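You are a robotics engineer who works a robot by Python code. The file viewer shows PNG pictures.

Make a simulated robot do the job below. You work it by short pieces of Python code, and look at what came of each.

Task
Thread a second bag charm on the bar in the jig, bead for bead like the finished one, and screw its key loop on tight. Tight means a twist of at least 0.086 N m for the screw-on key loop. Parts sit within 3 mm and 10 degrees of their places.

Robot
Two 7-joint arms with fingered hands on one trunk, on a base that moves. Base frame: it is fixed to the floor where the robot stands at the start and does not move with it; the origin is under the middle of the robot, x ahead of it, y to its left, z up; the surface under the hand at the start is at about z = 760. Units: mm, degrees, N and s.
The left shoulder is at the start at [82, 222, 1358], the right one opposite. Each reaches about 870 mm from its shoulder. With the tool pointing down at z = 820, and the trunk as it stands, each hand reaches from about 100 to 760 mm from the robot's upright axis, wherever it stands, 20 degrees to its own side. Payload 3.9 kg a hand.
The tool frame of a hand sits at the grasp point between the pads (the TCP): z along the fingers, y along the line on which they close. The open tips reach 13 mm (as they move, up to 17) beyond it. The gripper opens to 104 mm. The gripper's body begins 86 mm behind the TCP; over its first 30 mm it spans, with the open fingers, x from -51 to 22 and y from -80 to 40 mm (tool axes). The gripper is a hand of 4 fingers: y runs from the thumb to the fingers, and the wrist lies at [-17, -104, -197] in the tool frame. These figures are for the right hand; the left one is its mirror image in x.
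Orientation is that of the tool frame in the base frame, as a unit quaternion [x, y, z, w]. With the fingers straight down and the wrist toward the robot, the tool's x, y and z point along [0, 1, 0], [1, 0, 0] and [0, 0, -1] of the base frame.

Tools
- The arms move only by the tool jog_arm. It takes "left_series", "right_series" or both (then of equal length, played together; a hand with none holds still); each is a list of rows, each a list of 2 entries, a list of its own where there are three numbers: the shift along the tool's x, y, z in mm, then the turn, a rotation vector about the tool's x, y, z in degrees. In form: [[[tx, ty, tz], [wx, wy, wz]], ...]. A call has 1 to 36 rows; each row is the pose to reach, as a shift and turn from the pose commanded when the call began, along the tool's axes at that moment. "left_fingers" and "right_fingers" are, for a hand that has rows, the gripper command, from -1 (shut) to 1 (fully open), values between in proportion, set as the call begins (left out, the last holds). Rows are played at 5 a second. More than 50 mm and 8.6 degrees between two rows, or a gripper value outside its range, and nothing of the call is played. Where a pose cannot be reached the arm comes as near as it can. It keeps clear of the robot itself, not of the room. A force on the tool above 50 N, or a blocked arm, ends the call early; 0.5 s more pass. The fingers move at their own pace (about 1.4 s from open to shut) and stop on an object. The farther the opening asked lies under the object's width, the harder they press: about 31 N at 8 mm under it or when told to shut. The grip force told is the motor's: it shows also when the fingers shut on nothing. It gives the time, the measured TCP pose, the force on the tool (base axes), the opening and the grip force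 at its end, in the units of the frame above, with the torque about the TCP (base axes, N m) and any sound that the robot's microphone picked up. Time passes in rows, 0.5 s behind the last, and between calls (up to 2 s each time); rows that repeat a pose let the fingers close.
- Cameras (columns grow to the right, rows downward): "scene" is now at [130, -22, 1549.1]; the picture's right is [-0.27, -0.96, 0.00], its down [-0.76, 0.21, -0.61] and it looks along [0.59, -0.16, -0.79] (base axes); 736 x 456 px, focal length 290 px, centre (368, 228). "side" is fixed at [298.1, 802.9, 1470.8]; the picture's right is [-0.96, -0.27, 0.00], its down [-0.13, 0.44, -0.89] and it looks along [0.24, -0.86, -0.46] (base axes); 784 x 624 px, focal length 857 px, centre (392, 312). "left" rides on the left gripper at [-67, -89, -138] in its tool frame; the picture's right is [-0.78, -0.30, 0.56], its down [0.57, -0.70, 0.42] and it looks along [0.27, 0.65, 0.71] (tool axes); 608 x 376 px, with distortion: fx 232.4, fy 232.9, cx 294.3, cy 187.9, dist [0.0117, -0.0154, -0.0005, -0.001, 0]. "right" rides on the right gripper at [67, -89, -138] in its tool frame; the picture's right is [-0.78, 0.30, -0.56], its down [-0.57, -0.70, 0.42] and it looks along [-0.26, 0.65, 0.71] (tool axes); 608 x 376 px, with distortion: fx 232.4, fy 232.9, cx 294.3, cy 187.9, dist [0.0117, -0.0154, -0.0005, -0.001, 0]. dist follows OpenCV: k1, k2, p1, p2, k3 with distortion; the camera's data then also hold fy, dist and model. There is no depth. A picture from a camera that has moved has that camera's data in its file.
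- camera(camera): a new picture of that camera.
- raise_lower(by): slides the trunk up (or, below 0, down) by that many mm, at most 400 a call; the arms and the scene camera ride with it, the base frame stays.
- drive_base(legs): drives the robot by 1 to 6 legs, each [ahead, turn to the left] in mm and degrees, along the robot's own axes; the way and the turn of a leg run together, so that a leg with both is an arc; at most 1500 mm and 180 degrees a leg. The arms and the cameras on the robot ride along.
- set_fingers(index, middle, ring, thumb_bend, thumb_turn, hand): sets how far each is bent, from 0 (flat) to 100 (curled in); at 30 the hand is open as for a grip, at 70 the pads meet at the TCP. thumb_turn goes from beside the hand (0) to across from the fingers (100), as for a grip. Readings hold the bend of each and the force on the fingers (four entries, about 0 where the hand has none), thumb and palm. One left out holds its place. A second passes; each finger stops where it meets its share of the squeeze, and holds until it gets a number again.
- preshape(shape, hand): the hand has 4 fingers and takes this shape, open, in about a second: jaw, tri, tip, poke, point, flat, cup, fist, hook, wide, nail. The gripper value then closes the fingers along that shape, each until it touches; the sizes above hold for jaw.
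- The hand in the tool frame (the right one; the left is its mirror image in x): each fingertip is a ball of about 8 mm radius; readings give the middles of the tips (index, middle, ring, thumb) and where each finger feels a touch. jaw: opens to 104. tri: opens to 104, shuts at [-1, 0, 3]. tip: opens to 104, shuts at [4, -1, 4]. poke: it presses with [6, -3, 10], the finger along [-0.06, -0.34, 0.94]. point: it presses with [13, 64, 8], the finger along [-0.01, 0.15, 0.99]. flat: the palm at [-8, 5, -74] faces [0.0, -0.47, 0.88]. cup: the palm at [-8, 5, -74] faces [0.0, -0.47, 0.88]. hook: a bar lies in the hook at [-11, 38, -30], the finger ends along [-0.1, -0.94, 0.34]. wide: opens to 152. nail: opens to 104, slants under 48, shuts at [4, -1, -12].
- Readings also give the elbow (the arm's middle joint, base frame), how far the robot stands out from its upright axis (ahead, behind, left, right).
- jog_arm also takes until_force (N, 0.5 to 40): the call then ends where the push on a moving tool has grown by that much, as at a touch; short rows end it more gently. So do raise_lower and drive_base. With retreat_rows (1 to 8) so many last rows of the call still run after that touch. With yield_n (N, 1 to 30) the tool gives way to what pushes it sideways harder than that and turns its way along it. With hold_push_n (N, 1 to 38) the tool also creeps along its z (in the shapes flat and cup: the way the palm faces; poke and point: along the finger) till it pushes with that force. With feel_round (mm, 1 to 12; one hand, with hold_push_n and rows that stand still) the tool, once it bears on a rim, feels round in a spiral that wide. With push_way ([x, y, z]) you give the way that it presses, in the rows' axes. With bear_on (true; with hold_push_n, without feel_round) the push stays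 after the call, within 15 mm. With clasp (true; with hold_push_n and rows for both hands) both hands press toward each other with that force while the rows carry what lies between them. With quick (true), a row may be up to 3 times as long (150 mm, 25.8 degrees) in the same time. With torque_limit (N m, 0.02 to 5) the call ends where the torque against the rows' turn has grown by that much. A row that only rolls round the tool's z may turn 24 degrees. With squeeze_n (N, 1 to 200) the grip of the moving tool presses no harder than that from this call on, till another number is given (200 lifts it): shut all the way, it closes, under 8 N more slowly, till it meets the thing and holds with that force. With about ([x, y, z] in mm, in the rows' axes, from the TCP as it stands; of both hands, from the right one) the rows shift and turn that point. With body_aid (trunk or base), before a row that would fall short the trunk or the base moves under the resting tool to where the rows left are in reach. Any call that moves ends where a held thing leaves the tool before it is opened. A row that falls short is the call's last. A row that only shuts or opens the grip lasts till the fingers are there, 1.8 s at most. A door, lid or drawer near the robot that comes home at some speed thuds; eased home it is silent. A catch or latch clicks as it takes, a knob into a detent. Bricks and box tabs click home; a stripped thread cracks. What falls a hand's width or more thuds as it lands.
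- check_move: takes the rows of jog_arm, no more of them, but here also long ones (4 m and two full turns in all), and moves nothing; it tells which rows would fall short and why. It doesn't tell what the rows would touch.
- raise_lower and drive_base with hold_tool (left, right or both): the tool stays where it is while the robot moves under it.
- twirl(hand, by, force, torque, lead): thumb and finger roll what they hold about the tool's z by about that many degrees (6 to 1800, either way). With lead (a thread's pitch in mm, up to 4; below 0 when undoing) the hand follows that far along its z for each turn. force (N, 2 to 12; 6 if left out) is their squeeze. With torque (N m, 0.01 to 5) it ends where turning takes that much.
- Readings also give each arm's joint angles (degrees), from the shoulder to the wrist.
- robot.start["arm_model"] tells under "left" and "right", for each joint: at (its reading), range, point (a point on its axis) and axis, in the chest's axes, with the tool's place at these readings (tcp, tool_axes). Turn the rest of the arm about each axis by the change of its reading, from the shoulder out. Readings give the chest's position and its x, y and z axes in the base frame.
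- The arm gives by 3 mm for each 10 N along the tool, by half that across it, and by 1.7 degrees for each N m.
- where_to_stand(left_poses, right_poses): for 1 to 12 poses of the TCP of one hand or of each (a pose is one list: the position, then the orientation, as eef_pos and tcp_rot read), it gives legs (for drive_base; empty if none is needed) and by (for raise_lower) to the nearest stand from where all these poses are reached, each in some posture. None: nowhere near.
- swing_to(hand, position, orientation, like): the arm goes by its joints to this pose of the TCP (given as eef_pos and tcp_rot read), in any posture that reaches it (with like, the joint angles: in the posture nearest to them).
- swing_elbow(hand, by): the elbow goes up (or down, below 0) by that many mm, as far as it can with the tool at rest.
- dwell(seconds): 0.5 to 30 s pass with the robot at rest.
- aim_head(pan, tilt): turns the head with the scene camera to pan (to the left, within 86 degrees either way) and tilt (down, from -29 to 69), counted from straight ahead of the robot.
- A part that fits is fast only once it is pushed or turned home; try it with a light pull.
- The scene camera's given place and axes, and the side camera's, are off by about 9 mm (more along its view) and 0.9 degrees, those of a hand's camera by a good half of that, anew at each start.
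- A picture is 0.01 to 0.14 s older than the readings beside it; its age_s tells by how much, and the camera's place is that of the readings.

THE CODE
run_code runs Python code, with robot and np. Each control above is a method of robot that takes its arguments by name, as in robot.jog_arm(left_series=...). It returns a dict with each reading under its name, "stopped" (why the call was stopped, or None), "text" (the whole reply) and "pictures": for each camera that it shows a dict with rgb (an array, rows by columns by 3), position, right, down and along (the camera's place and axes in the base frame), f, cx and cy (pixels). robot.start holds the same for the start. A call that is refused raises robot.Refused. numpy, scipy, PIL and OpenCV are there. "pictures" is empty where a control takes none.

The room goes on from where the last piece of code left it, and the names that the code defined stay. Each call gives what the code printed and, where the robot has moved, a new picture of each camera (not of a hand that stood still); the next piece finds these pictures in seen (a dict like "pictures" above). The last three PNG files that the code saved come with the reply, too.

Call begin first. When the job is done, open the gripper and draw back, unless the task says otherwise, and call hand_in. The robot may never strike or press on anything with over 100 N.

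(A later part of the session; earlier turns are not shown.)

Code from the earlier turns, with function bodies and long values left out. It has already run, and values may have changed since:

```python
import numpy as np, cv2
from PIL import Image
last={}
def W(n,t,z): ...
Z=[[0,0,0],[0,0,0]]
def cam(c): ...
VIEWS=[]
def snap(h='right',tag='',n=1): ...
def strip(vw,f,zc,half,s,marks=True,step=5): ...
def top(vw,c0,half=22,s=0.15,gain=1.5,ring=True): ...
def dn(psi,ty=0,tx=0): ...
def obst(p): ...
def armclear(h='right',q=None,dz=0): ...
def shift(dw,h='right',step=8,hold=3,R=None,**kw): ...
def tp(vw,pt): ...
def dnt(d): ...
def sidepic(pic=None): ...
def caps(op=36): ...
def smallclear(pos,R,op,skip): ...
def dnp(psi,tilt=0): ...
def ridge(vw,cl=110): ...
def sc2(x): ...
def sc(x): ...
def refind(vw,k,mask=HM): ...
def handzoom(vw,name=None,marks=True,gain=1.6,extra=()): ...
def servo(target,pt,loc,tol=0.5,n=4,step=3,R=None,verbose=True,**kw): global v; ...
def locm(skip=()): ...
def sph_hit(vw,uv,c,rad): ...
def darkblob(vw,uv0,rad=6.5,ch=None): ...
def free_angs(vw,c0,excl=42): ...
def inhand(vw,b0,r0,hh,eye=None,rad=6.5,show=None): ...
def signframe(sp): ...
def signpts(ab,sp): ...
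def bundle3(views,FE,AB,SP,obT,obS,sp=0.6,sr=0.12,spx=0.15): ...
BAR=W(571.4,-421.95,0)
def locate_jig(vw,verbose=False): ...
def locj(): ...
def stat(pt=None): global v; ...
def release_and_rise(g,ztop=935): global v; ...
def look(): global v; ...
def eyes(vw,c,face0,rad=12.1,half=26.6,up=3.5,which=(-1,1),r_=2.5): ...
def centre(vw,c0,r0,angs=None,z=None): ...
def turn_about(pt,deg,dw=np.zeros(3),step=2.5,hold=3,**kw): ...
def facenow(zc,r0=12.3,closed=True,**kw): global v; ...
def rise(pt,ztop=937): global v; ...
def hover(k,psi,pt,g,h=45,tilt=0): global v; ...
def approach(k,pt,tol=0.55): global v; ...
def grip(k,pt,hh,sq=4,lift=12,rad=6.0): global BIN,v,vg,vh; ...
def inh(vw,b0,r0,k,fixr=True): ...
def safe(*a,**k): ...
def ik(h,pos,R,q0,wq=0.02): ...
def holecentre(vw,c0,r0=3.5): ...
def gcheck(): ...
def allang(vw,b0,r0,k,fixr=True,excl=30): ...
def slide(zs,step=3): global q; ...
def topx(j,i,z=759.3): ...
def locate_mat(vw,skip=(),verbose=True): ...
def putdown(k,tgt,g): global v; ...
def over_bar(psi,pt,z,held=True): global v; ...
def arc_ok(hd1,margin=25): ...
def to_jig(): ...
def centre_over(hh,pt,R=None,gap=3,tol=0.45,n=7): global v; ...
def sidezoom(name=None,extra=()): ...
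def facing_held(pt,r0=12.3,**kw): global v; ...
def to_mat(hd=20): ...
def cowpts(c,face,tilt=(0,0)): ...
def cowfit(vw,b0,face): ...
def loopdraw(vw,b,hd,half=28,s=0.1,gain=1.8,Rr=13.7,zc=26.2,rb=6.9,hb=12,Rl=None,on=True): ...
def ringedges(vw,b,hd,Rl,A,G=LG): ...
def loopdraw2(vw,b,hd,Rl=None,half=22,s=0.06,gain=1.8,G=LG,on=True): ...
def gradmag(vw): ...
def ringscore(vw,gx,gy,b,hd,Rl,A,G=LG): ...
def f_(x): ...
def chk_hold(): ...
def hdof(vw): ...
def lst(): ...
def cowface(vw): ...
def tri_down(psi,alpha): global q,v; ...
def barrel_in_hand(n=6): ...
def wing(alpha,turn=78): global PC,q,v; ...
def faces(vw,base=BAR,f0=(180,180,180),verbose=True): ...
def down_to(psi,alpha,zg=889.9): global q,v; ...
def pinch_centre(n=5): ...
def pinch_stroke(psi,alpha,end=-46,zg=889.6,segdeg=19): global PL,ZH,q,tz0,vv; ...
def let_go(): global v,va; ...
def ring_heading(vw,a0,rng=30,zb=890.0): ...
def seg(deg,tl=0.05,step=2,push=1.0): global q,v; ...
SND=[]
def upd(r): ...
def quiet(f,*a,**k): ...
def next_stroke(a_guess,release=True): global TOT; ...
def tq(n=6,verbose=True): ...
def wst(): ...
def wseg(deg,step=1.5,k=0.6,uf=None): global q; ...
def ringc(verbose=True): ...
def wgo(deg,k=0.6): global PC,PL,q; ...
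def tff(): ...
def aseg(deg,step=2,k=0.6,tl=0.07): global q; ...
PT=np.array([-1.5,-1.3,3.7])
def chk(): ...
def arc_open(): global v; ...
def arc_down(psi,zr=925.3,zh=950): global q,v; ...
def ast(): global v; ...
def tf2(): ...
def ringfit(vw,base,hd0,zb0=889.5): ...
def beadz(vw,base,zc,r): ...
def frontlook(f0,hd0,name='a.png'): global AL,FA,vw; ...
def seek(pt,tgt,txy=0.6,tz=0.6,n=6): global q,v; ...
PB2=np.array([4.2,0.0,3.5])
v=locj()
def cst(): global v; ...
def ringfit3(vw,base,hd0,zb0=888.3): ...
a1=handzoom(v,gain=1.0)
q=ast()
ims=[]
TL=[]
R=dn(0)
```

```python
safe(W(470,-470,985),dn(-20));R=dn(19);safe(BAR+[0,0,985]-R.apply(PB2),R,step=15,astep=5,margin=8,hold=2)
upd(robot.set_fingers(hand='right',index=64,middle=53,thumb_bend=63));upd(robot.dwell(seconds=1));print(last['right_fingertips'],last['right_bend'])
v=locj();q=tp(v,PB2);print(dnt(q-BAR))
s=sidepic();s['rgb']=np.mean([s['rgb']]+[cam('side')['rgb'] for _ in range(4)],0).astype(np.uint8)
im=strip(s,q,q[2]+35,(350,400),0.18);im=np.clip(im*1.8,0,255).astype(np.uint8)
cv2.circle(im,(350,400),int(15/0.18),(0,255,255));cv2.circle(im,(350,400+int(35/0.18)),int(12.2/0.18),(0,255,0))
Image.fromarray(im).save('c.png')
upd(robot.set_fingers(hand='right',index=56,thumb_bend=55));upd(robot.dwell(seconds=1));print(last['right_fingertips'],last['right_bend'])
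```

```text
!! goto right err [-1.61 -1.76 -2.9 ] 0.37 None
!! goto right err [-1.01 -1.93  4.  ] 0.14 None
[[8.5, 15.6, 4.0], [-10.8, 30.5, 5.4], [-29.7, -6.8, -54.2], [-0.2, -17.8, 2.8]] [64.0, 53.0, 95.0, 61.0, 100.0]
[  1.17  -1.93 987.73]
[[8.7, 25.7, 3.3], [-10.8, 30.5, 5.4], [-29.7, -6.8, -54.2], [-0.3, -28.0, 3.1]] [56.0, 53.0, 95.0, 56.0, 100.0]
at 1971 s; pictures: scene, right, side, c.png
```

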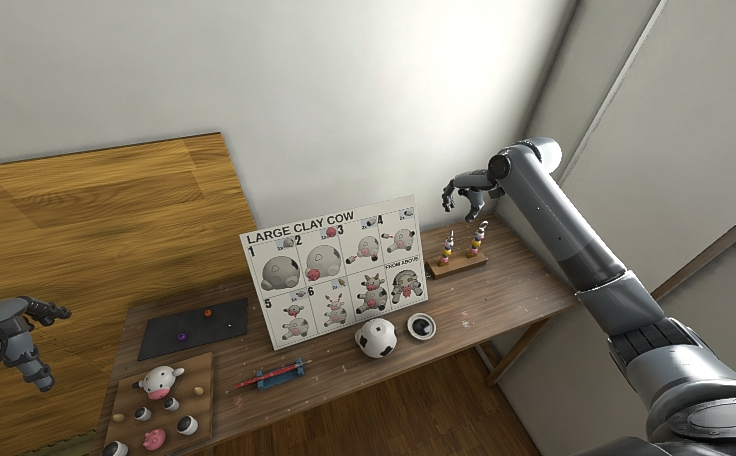

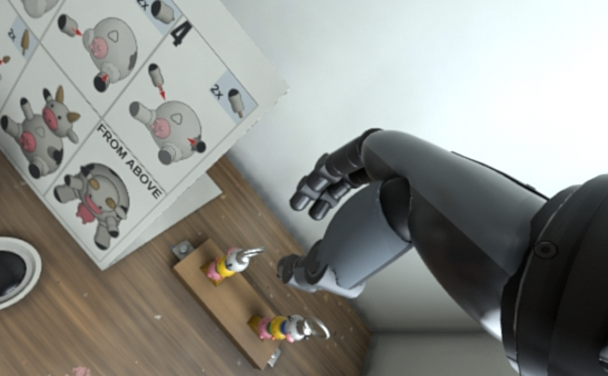

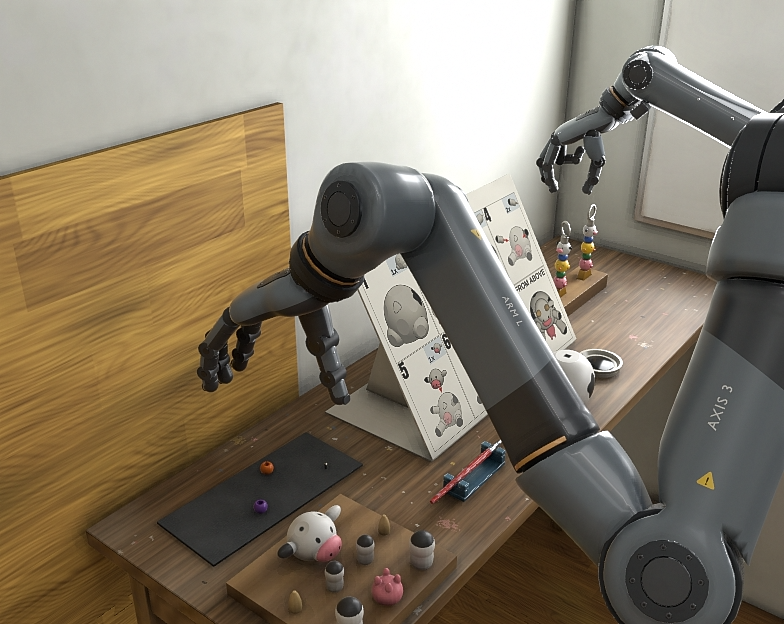

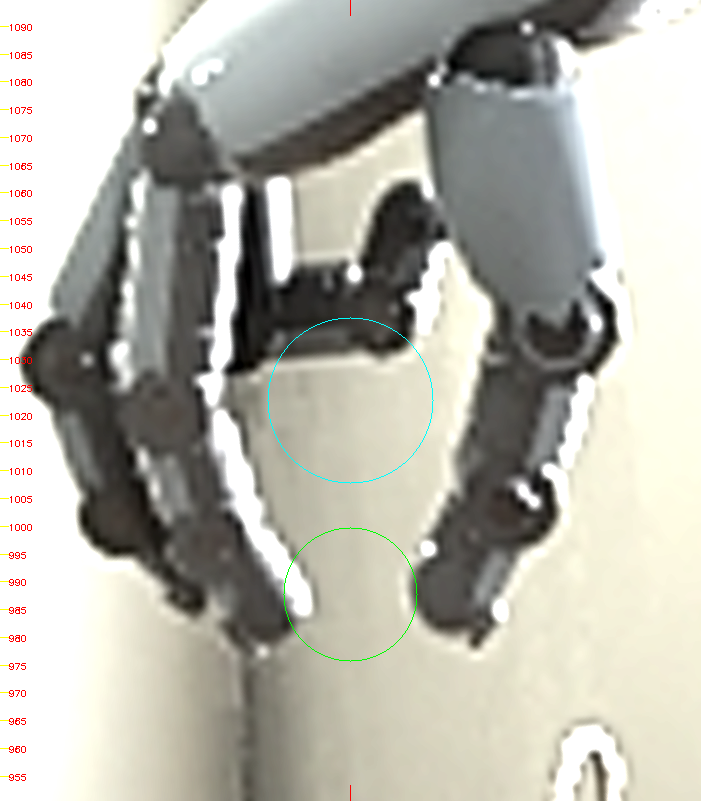

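```python
PB2=np.array([4.2,-0.8,3.4])
def cow_down(psi,zc=879.0):
    global v,q
    R=dn(psi);safe(BAR+[0,0,955]-R.apply(PB2),R,step=8,astep=4,hold=3,margin=8)
    v=locj();servo(BAR+[0,0,944],PB2,locj,tol=0.6,n=1,step=4)
    for z_ in (915,893):
        r=shift(BAR+[0,0,z_]-tp(v,PB2),step=4,until_force=1.5);v=locj();print(dnt(tp(v,PB2)-BAR),last['right_finger forces']);assert not r['stopped']
    seek(PB2,BAR+[0,0,zc]);print(armclear())
cow_down(19)
a1=handzoom(v,gain=1.2);s1=sidezoom()
upd(robot.jog_arm(right_series=[Z]*2,squeeze_n=4))
upd(robot.set_fingers(hand='right',index=61,thumb_bend=59));upd(robot.dwell(seconds=1.5));q=cst()
upd(robot.set_fingers(hand='right',index=64,thumb_bend=63));upd(robot.dwell(seconds=2));q=cst();print(last['right_bend'])
Image.fromarray(np.hstack([a1,handzoom(v,gain=1.2)])).save('a.png');Image.fromarray(np.hstack([s1,sidezoom()])).save('c.png')
```

```text
!! goto right err [ 0.89  2.91 -0.9 ] 0.18 None
  servo err [ 0.19 -0.79  0.09]
[ -1.11   0.66 914.45] [0.1, 0.0, 0.1, 0.0, 0.0, 0.0]
[  0.92   1.21 893.27] [0.0, 0.0, 0.0, 0.0, 0.1, 0.1]
  err [ 0.8  -0.81  1.43] [0.0, 0.1, 0.1, 0.1, 0.0, 0.0]
  err [-0.02 -0.48  0.18] [0.1, 0.0, 0.1, 0.1, 0.0, 0.0]
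{'fin': 118, 'rwall': 144, 'sign': 157, 'bar': 170}
psi 19.0 off [  0.1  -0.4 879.2] F [-0.34, 0.11, 0.14] ff 0.0 0.0 Tz 0.01 touch None tips [8.6, 19.2, 4.9] [0.1, -23.8, 3.1]  
psi 19.0 off [ -0.3  -0.  880.8] F [0.02, 0.53, 3.28] ff 0.2 0.1 Tz 0.02 touch None tips [8.5, 16.9, 4.9] [-1.0, -18.9, 3.0]  
[62.0, 53.0, 95.0, 62.0, 100.0]
at 1990 s; pictures: scene, right, side, a.png, c.png
```

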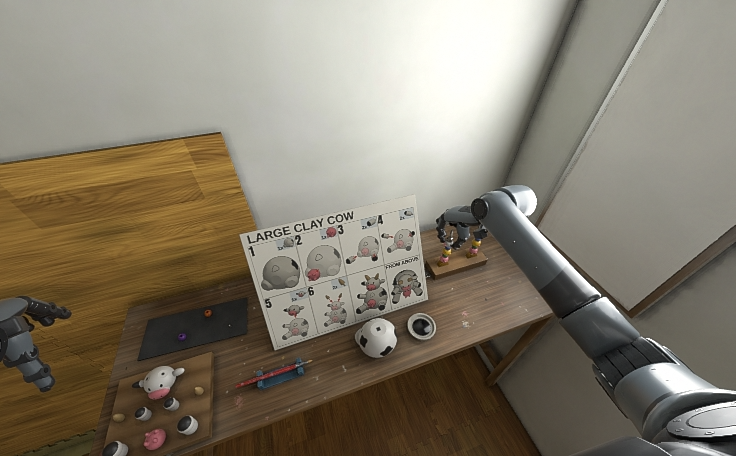

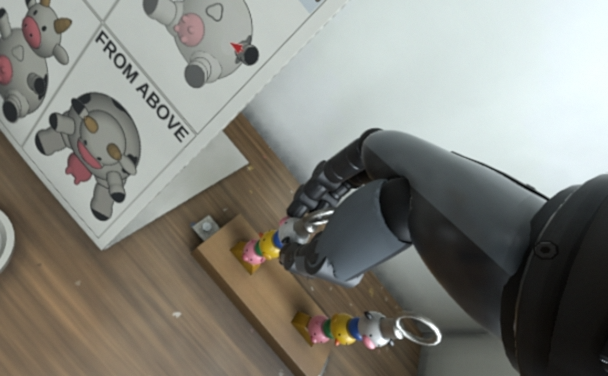

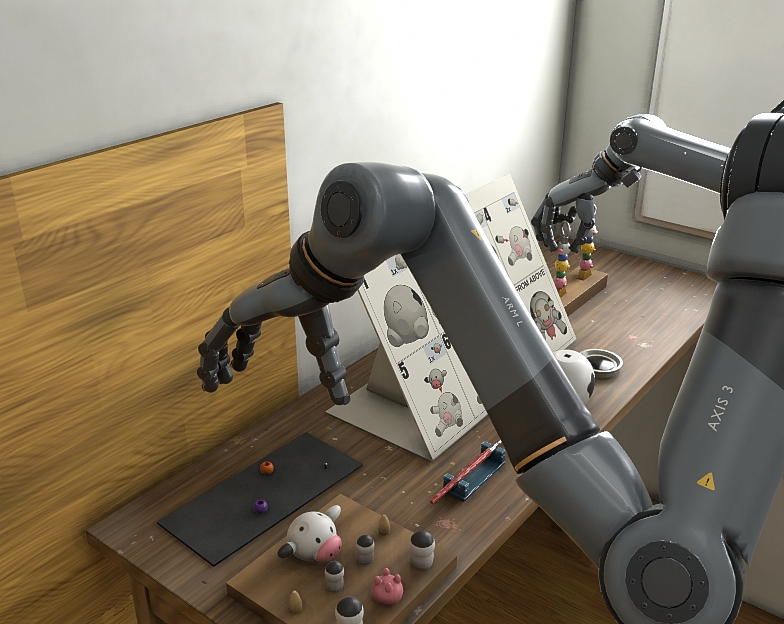

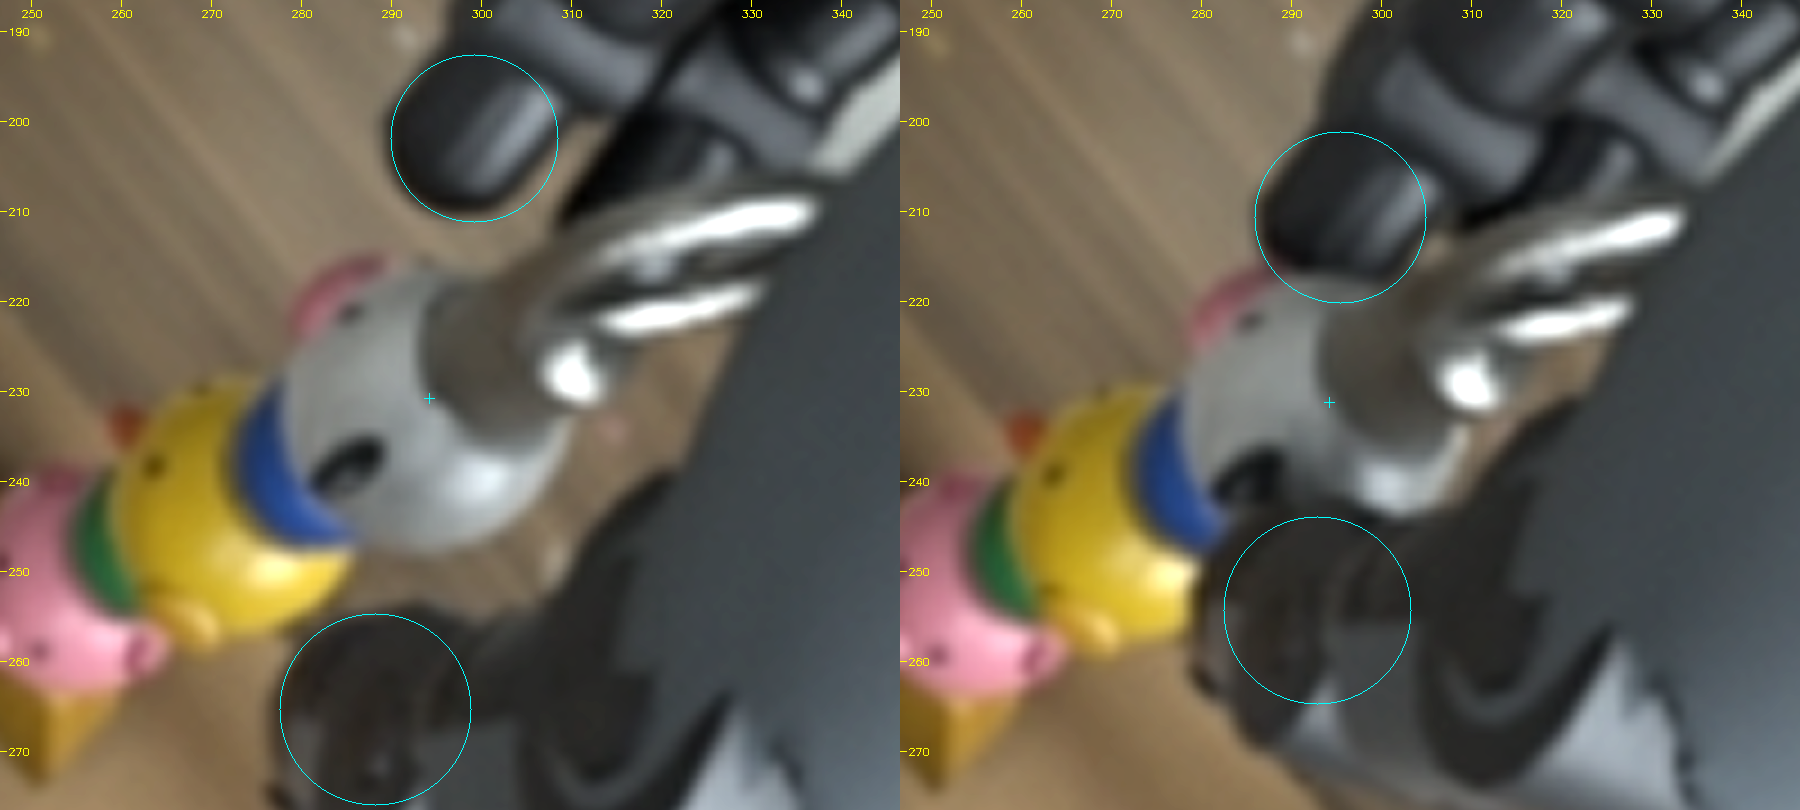

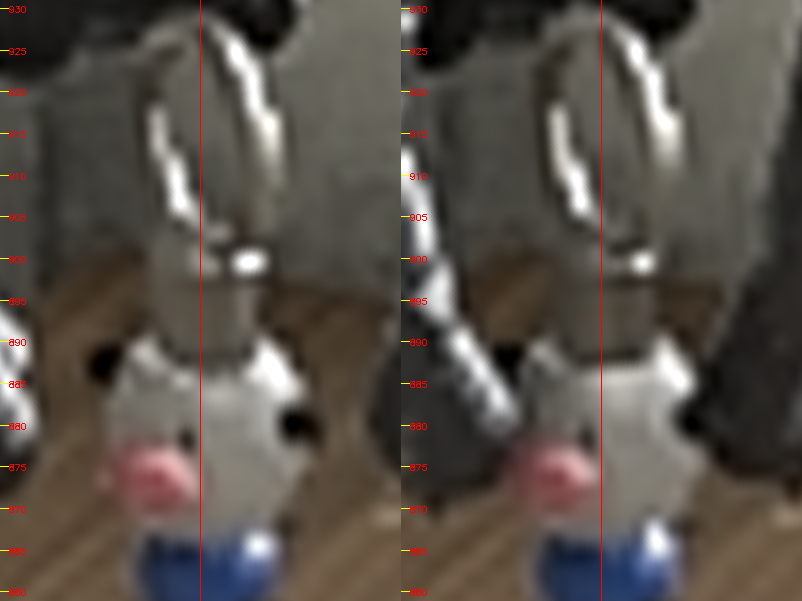

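```python
upd(robot.dwell(seconds=1));q=cst()
r=shift(np.array([0,0,877.6-q[2]]),step=1.5);q=cst()
upd(robot.set_fingers(hand='right',index=66,thumb_bend=64));upd(robot.dwell(seconds=1.5));q=cst();print(last['right_bend'])
upd(robot.dwell(seconds=1));q=cst();print(last['right_bend'])
handzoom(v,'a.png',gain=1.2);sidezoom('c.png');
```

```text
psi 19.0 off [ -0.3  -0.  880.8] F [-0.01, 0.71, 3.39] ff 0.0 0.1 Tz -0.04 touch None tips [8.5, 16.9, 4.9] [-1.0, -18.9, 3.0]  
psi 19.0 off [ -0.   -0.5 876.4] F [0.11, 0.23, 0.14] ff 0.0 0.1 Tz -0.03 touch None tips [8.5, 16.9, 4.9] [-1.0, -18.9, 3.0]  
psi 18.9 off [  0.2  -0.6 876.2] F [0.03, -0.03, -0.54] ff 0.1 0.1 Tz 0.0 touch None tips [8.1, 14.9, 4.3] [0.7, -18.1, 3.2]  
[65.0, 53.0, 95.0, 63.0, 100.0]
psi 19.0 off [  0.3  -0.6 876.2] F [0.14, -0.17, -0.49] ff 0.1 0.1 Tz -0.02 touch None tips [8.1, 14.9, 4.3] [0.7, -18.1, 3.2]  
[65.0, 53.0, 95.0, 63.0, 100.0]
at 2001 s; pictures: scene, right, side, a.png, c.png
```

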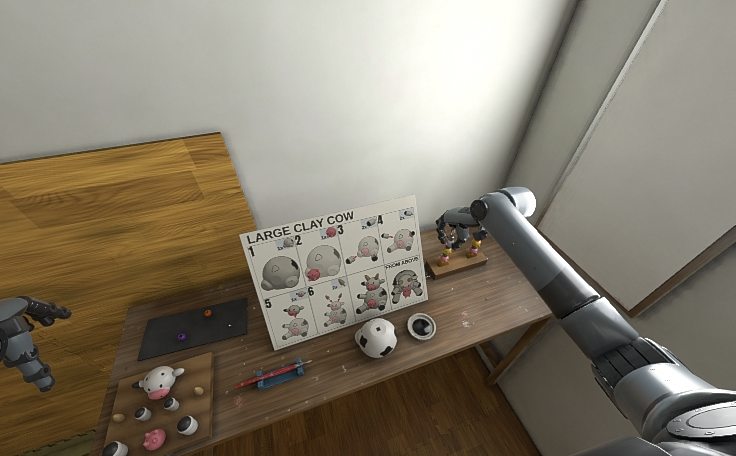

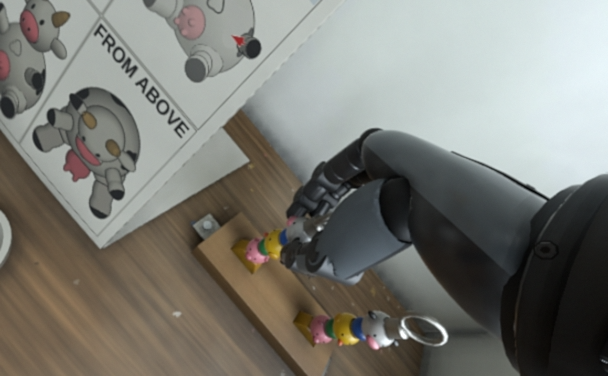

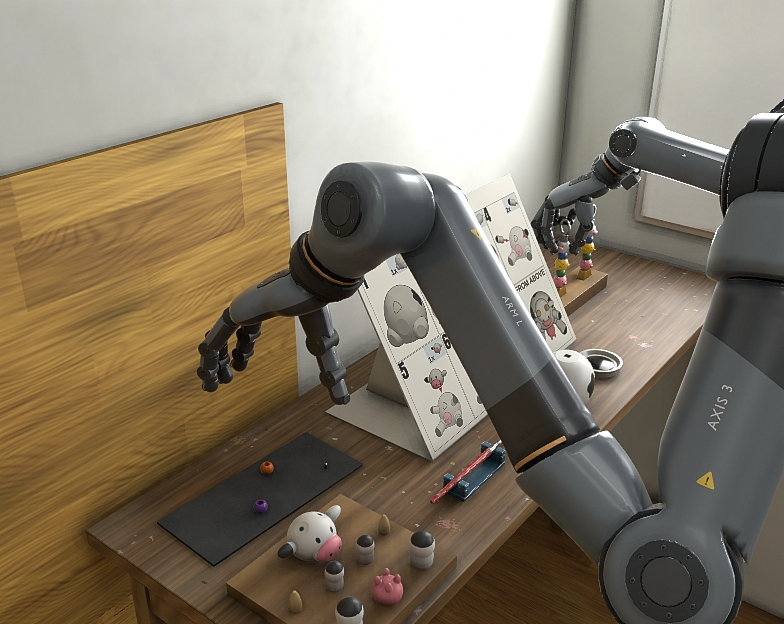

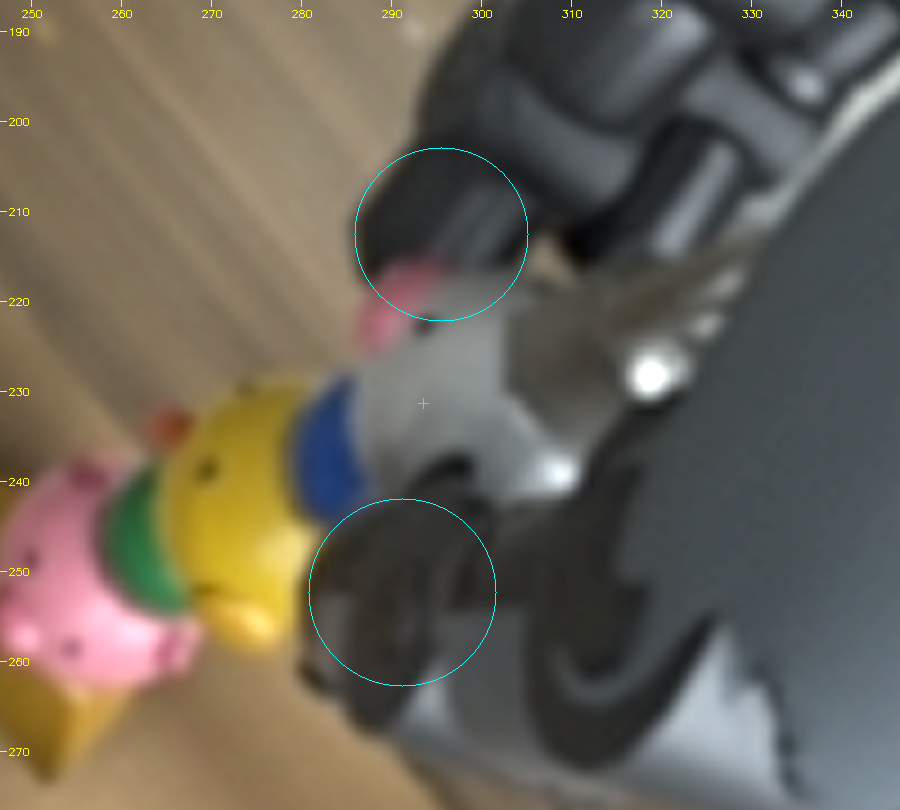

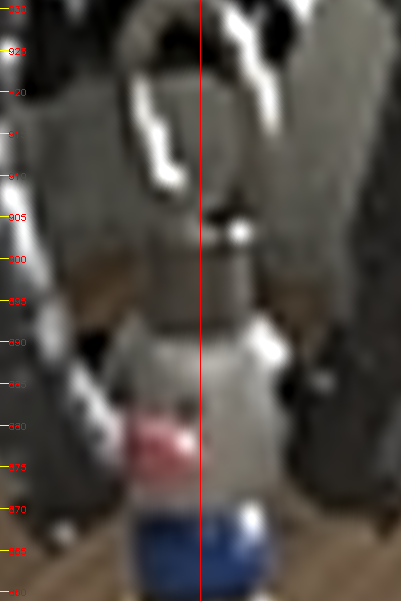

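```python
r=shift(np.array([0,0,-2.5]),step=1,until_force=2);q=cst();print(last['right_finger forces'])
s1=sidezoom();a1=handzoom(v,gain=1.2)
ZH=q[2]
def cseg(deg,step=2.5,k=0.6):
    global q
    e=BAR+[0,0,ZH]-q
    r=turn_about(PB2,deg,dw=e*k,step=step,hold=3);q=cst();return r
r=cseg(15)
PL=PB2.copy();tq(4)
Image.fromarray(np.hstack([a1,handzoom(v,gain=1.2)])).save('a.png');Image.fromarray(np.hstack([s1,sidezoom()])).save('c.png')
```

```text
psi 19.0 off [ -0.4  -0.2 872.7] F [-0.27, 0.01, -0.04] ff 0.1 0.2 Tz 0.02 touch None tips [8.3, 14.7, 4.4] [0.7, -18.1, 3.2]  
[0.1, 0.0, 0.0, 0.0, 0.2, 0.1]
psi 33.5 off [  0.7  -0.  873.7] F [0.1, 0.19, -0.69] ff 0.1 0.0 Tz -0.01 touch None tips [8.3, 14.7, 4.4] [0.7, -18.1, 3.2]  
   Tz -0.0052 +- 0.009 Txy [0.01 0.03] F [-0.12  0.18 -0.31] ff [0.1, 0.0] 0.1 touch None
at 2012 s; pictures: scene, right, side, a.png, c.png
```

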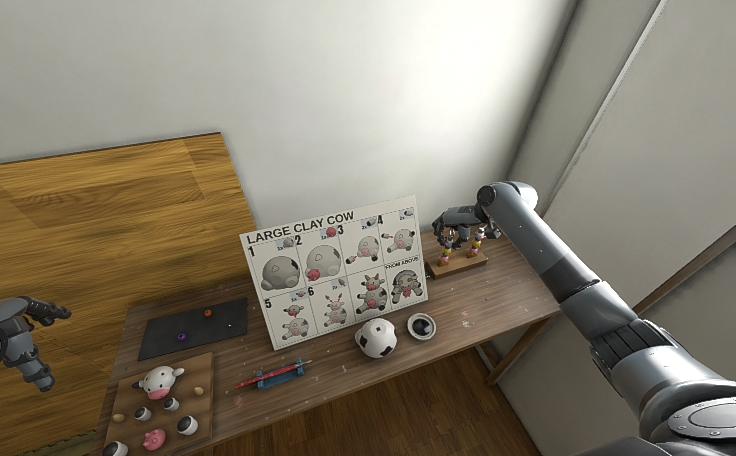

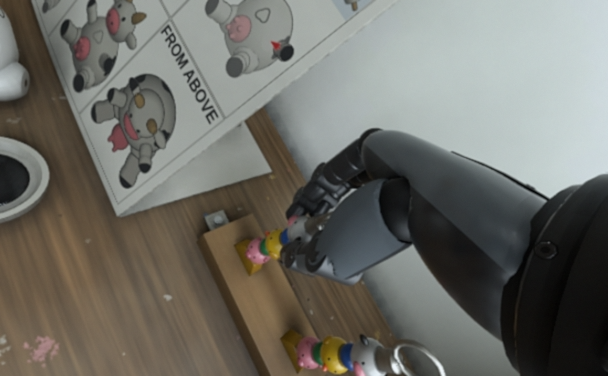

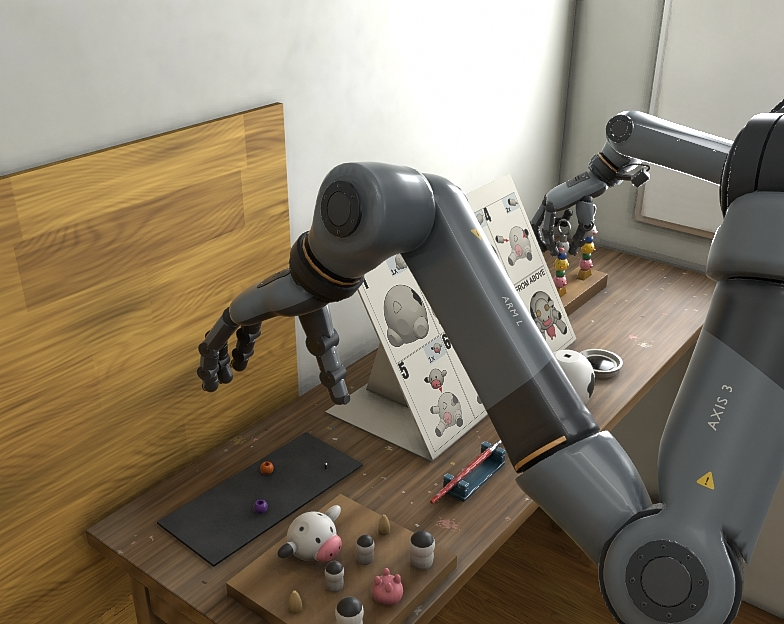

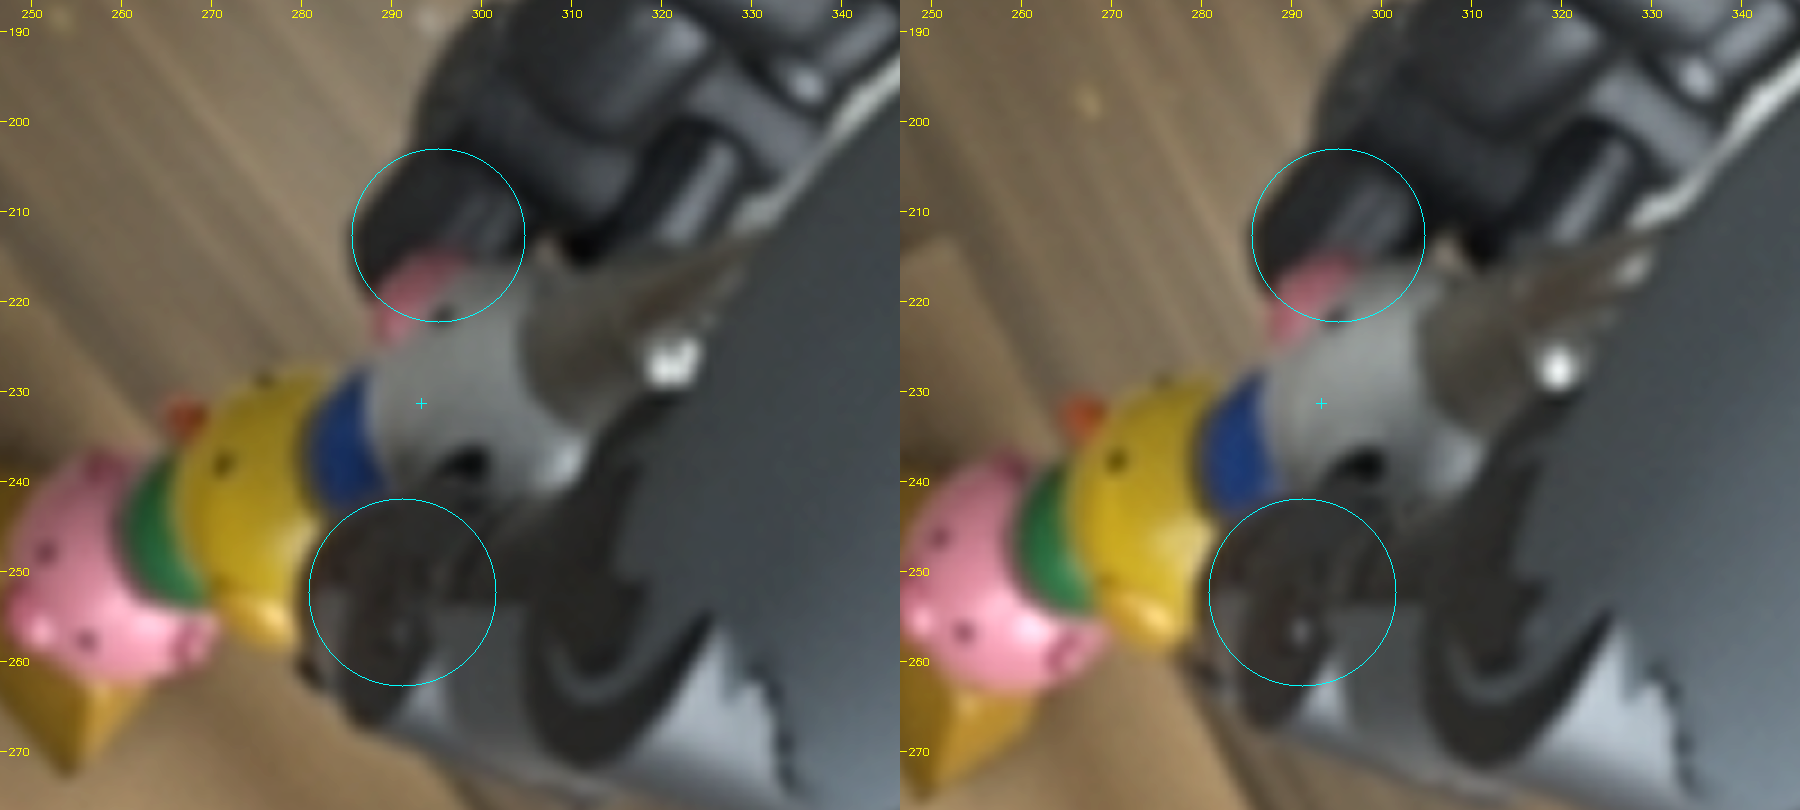

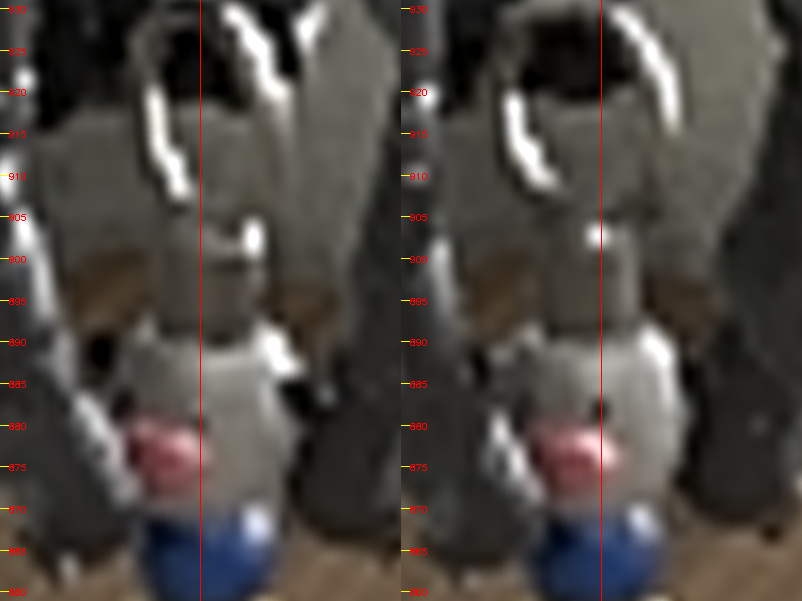

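```python
va=v;sa=sidepic();sa['rgb']=np.mean([sa['rgb']]+[cam('side')['rgb'] for _ in range(2)],0).astype(np.uint8)
ZH=q[2]-0.3
r=cseg(15);tq(4)
sb=sidepic();sb['rgb']=np.mean([sb['rgb']]+[cam('side')['rgb'] for _ in range(2)],0).astype(np.uint8)
Image.fromarray(np.hstack([strip(x,BAR,855,(160,520),0.16) for x in (sa,sb)])).save('c.png')
vs=[x for x in VIEWS[-8:] if 'c' in x]
Image.fromarray(np.hstack([top(x,BAR+[0,0,785],30,0.12,1.3) for x in (VIEWS[-4],va,v)])).save('a.png');handzoom(v,'b.png',gain=1.3);
```

```text
psi 48.7 off [  0.3   0.3 873.3] F [-0.26, -0.11, -0.54] ff 0.1 0.1 Tz -0.03 touch None tips [8.3, 14.7, 4.4] [0.7, -18.1, 3.2]  
   Tz 0.0024 +- 0.009 Txy [-0.01  0.01] F [-0.01 -0.02 -0.37] ff [0.1, 0.1] 0.1 touch None
at 2020 s; pictures: scene, right, side, c.png, a.png, b.png
```

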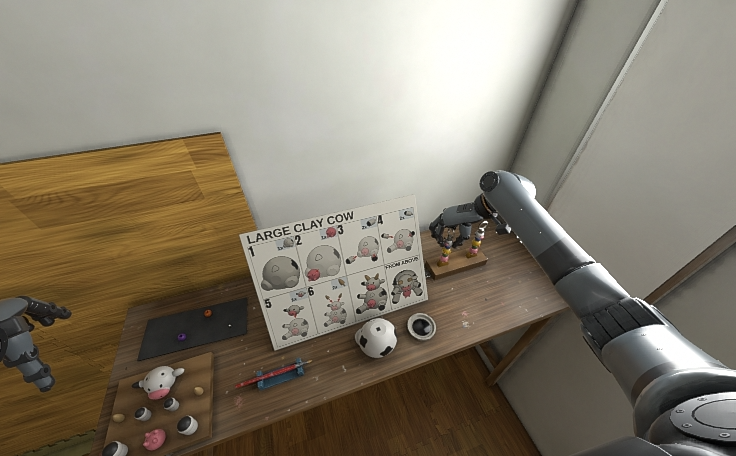

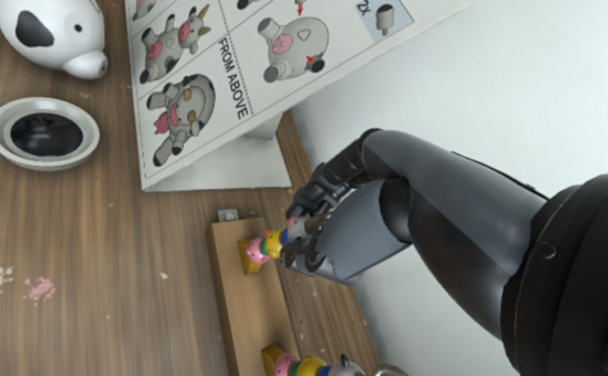

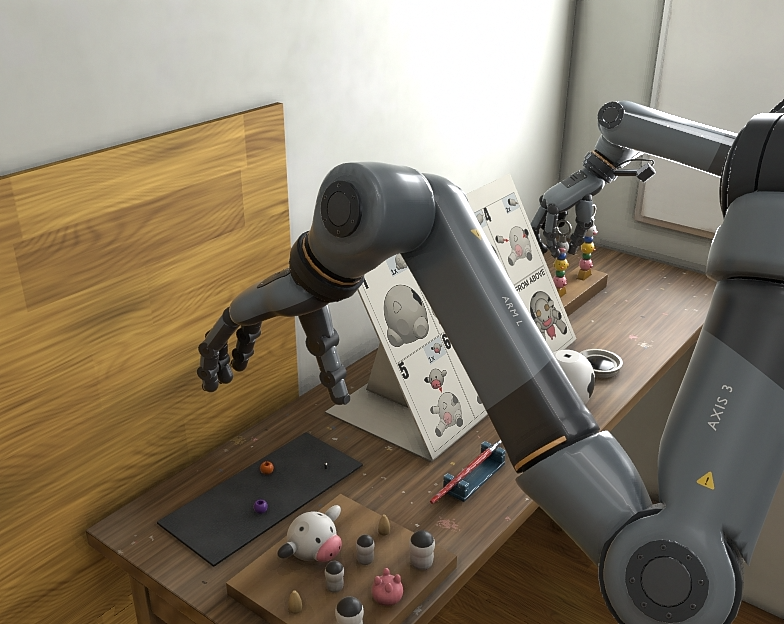

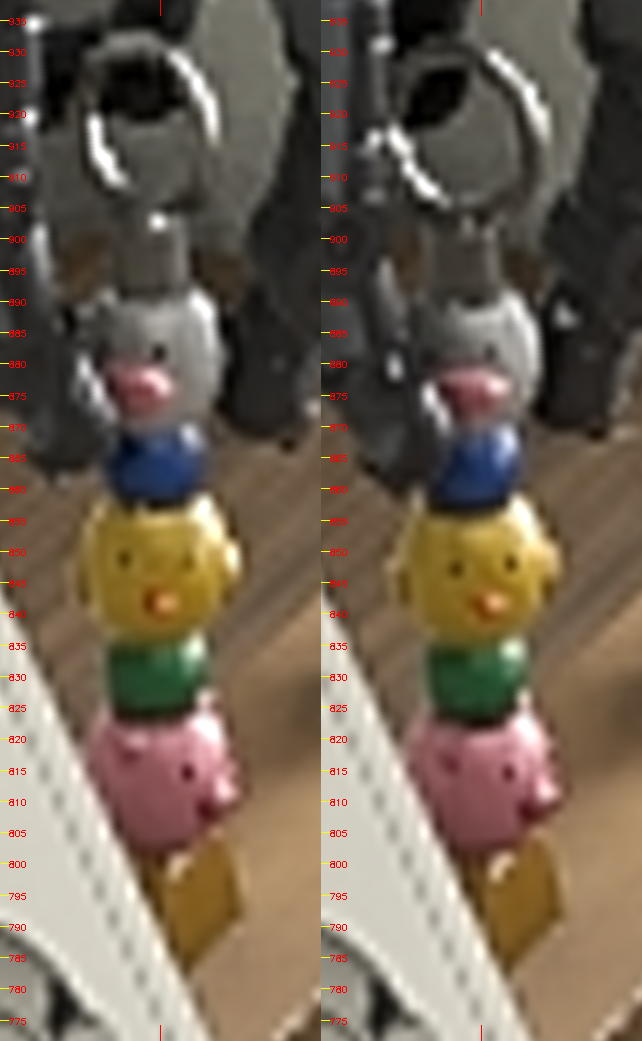

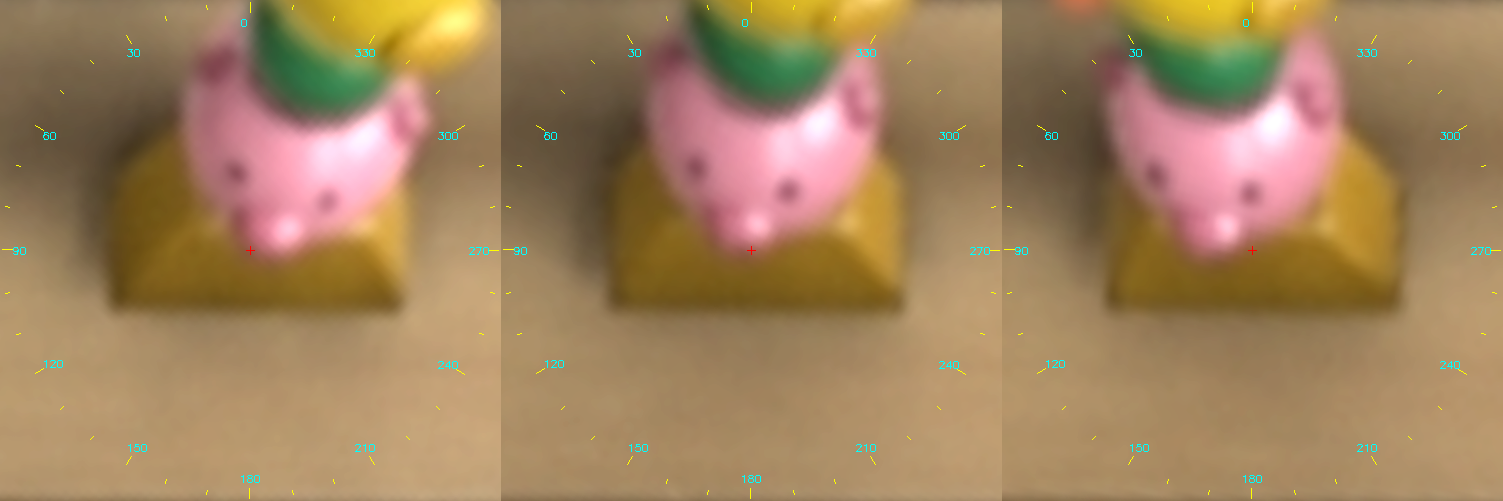

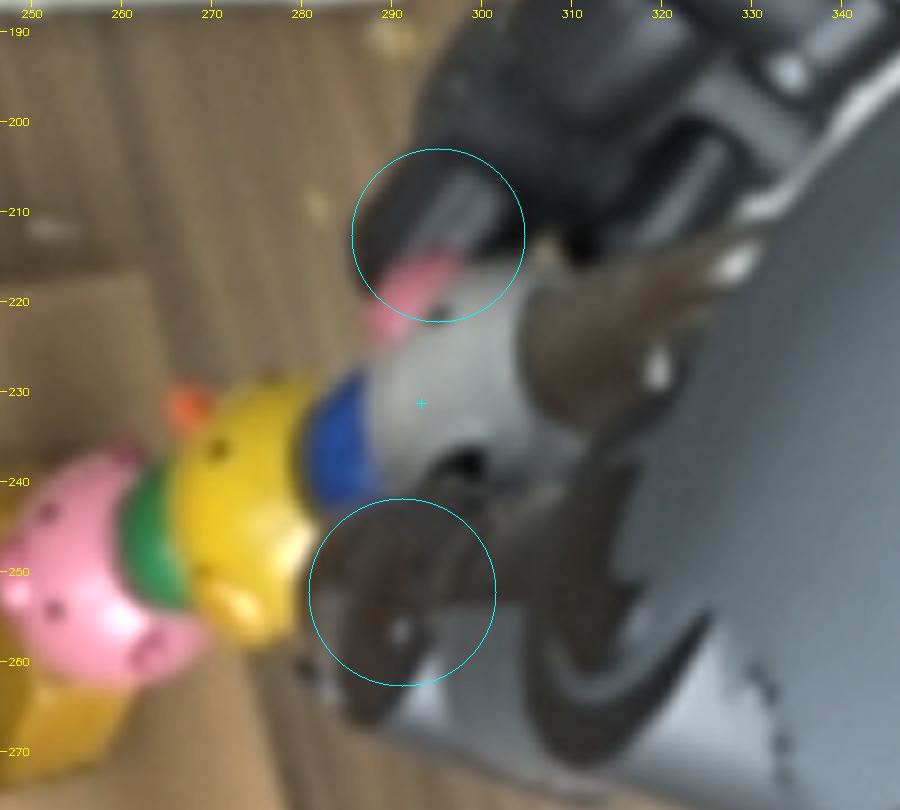

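```python
def sidem(n=4):
    s=sidepic();s['rgb']=np.mean([s['rgb']]+[cam('side')['rgb'] for _ in range(n-1)],0).astype(np.uint8);return s
sa=sidem();va=locate_jig(snap('right','j',4))
upd(robot.jog_arm(right_series=[Z]*2,squeeze_n=15))
upd(robot.set_fingers(hand='right',index=56,thumb_bend=55));upd(robot.dwell(seconds=1.5));q=cst()
sb=sidem();v=locate_jig(snap('right','j',4))
Image.fromarray(np.hstack([strip(x,BAR,855,(160,520),0.16) for x in (sa,sb)])).save('c.png')
Image.fromarray(np.hstack([strip(x,BAR,845,(220,520),0.16) for x in (va,v)])).save('a.png')
```

```text
psi 48.7 off [  0.3   0.4 873.5] F [0.0, -0.05, 0.05] ff 0.1 0.0 Tz -0.03 touch None tips [9.1, 25.5, 4.1] [-0.5, -28.0, 3.1]
at 2023 s; pictures: scene, right, side, c.png, a.png
```

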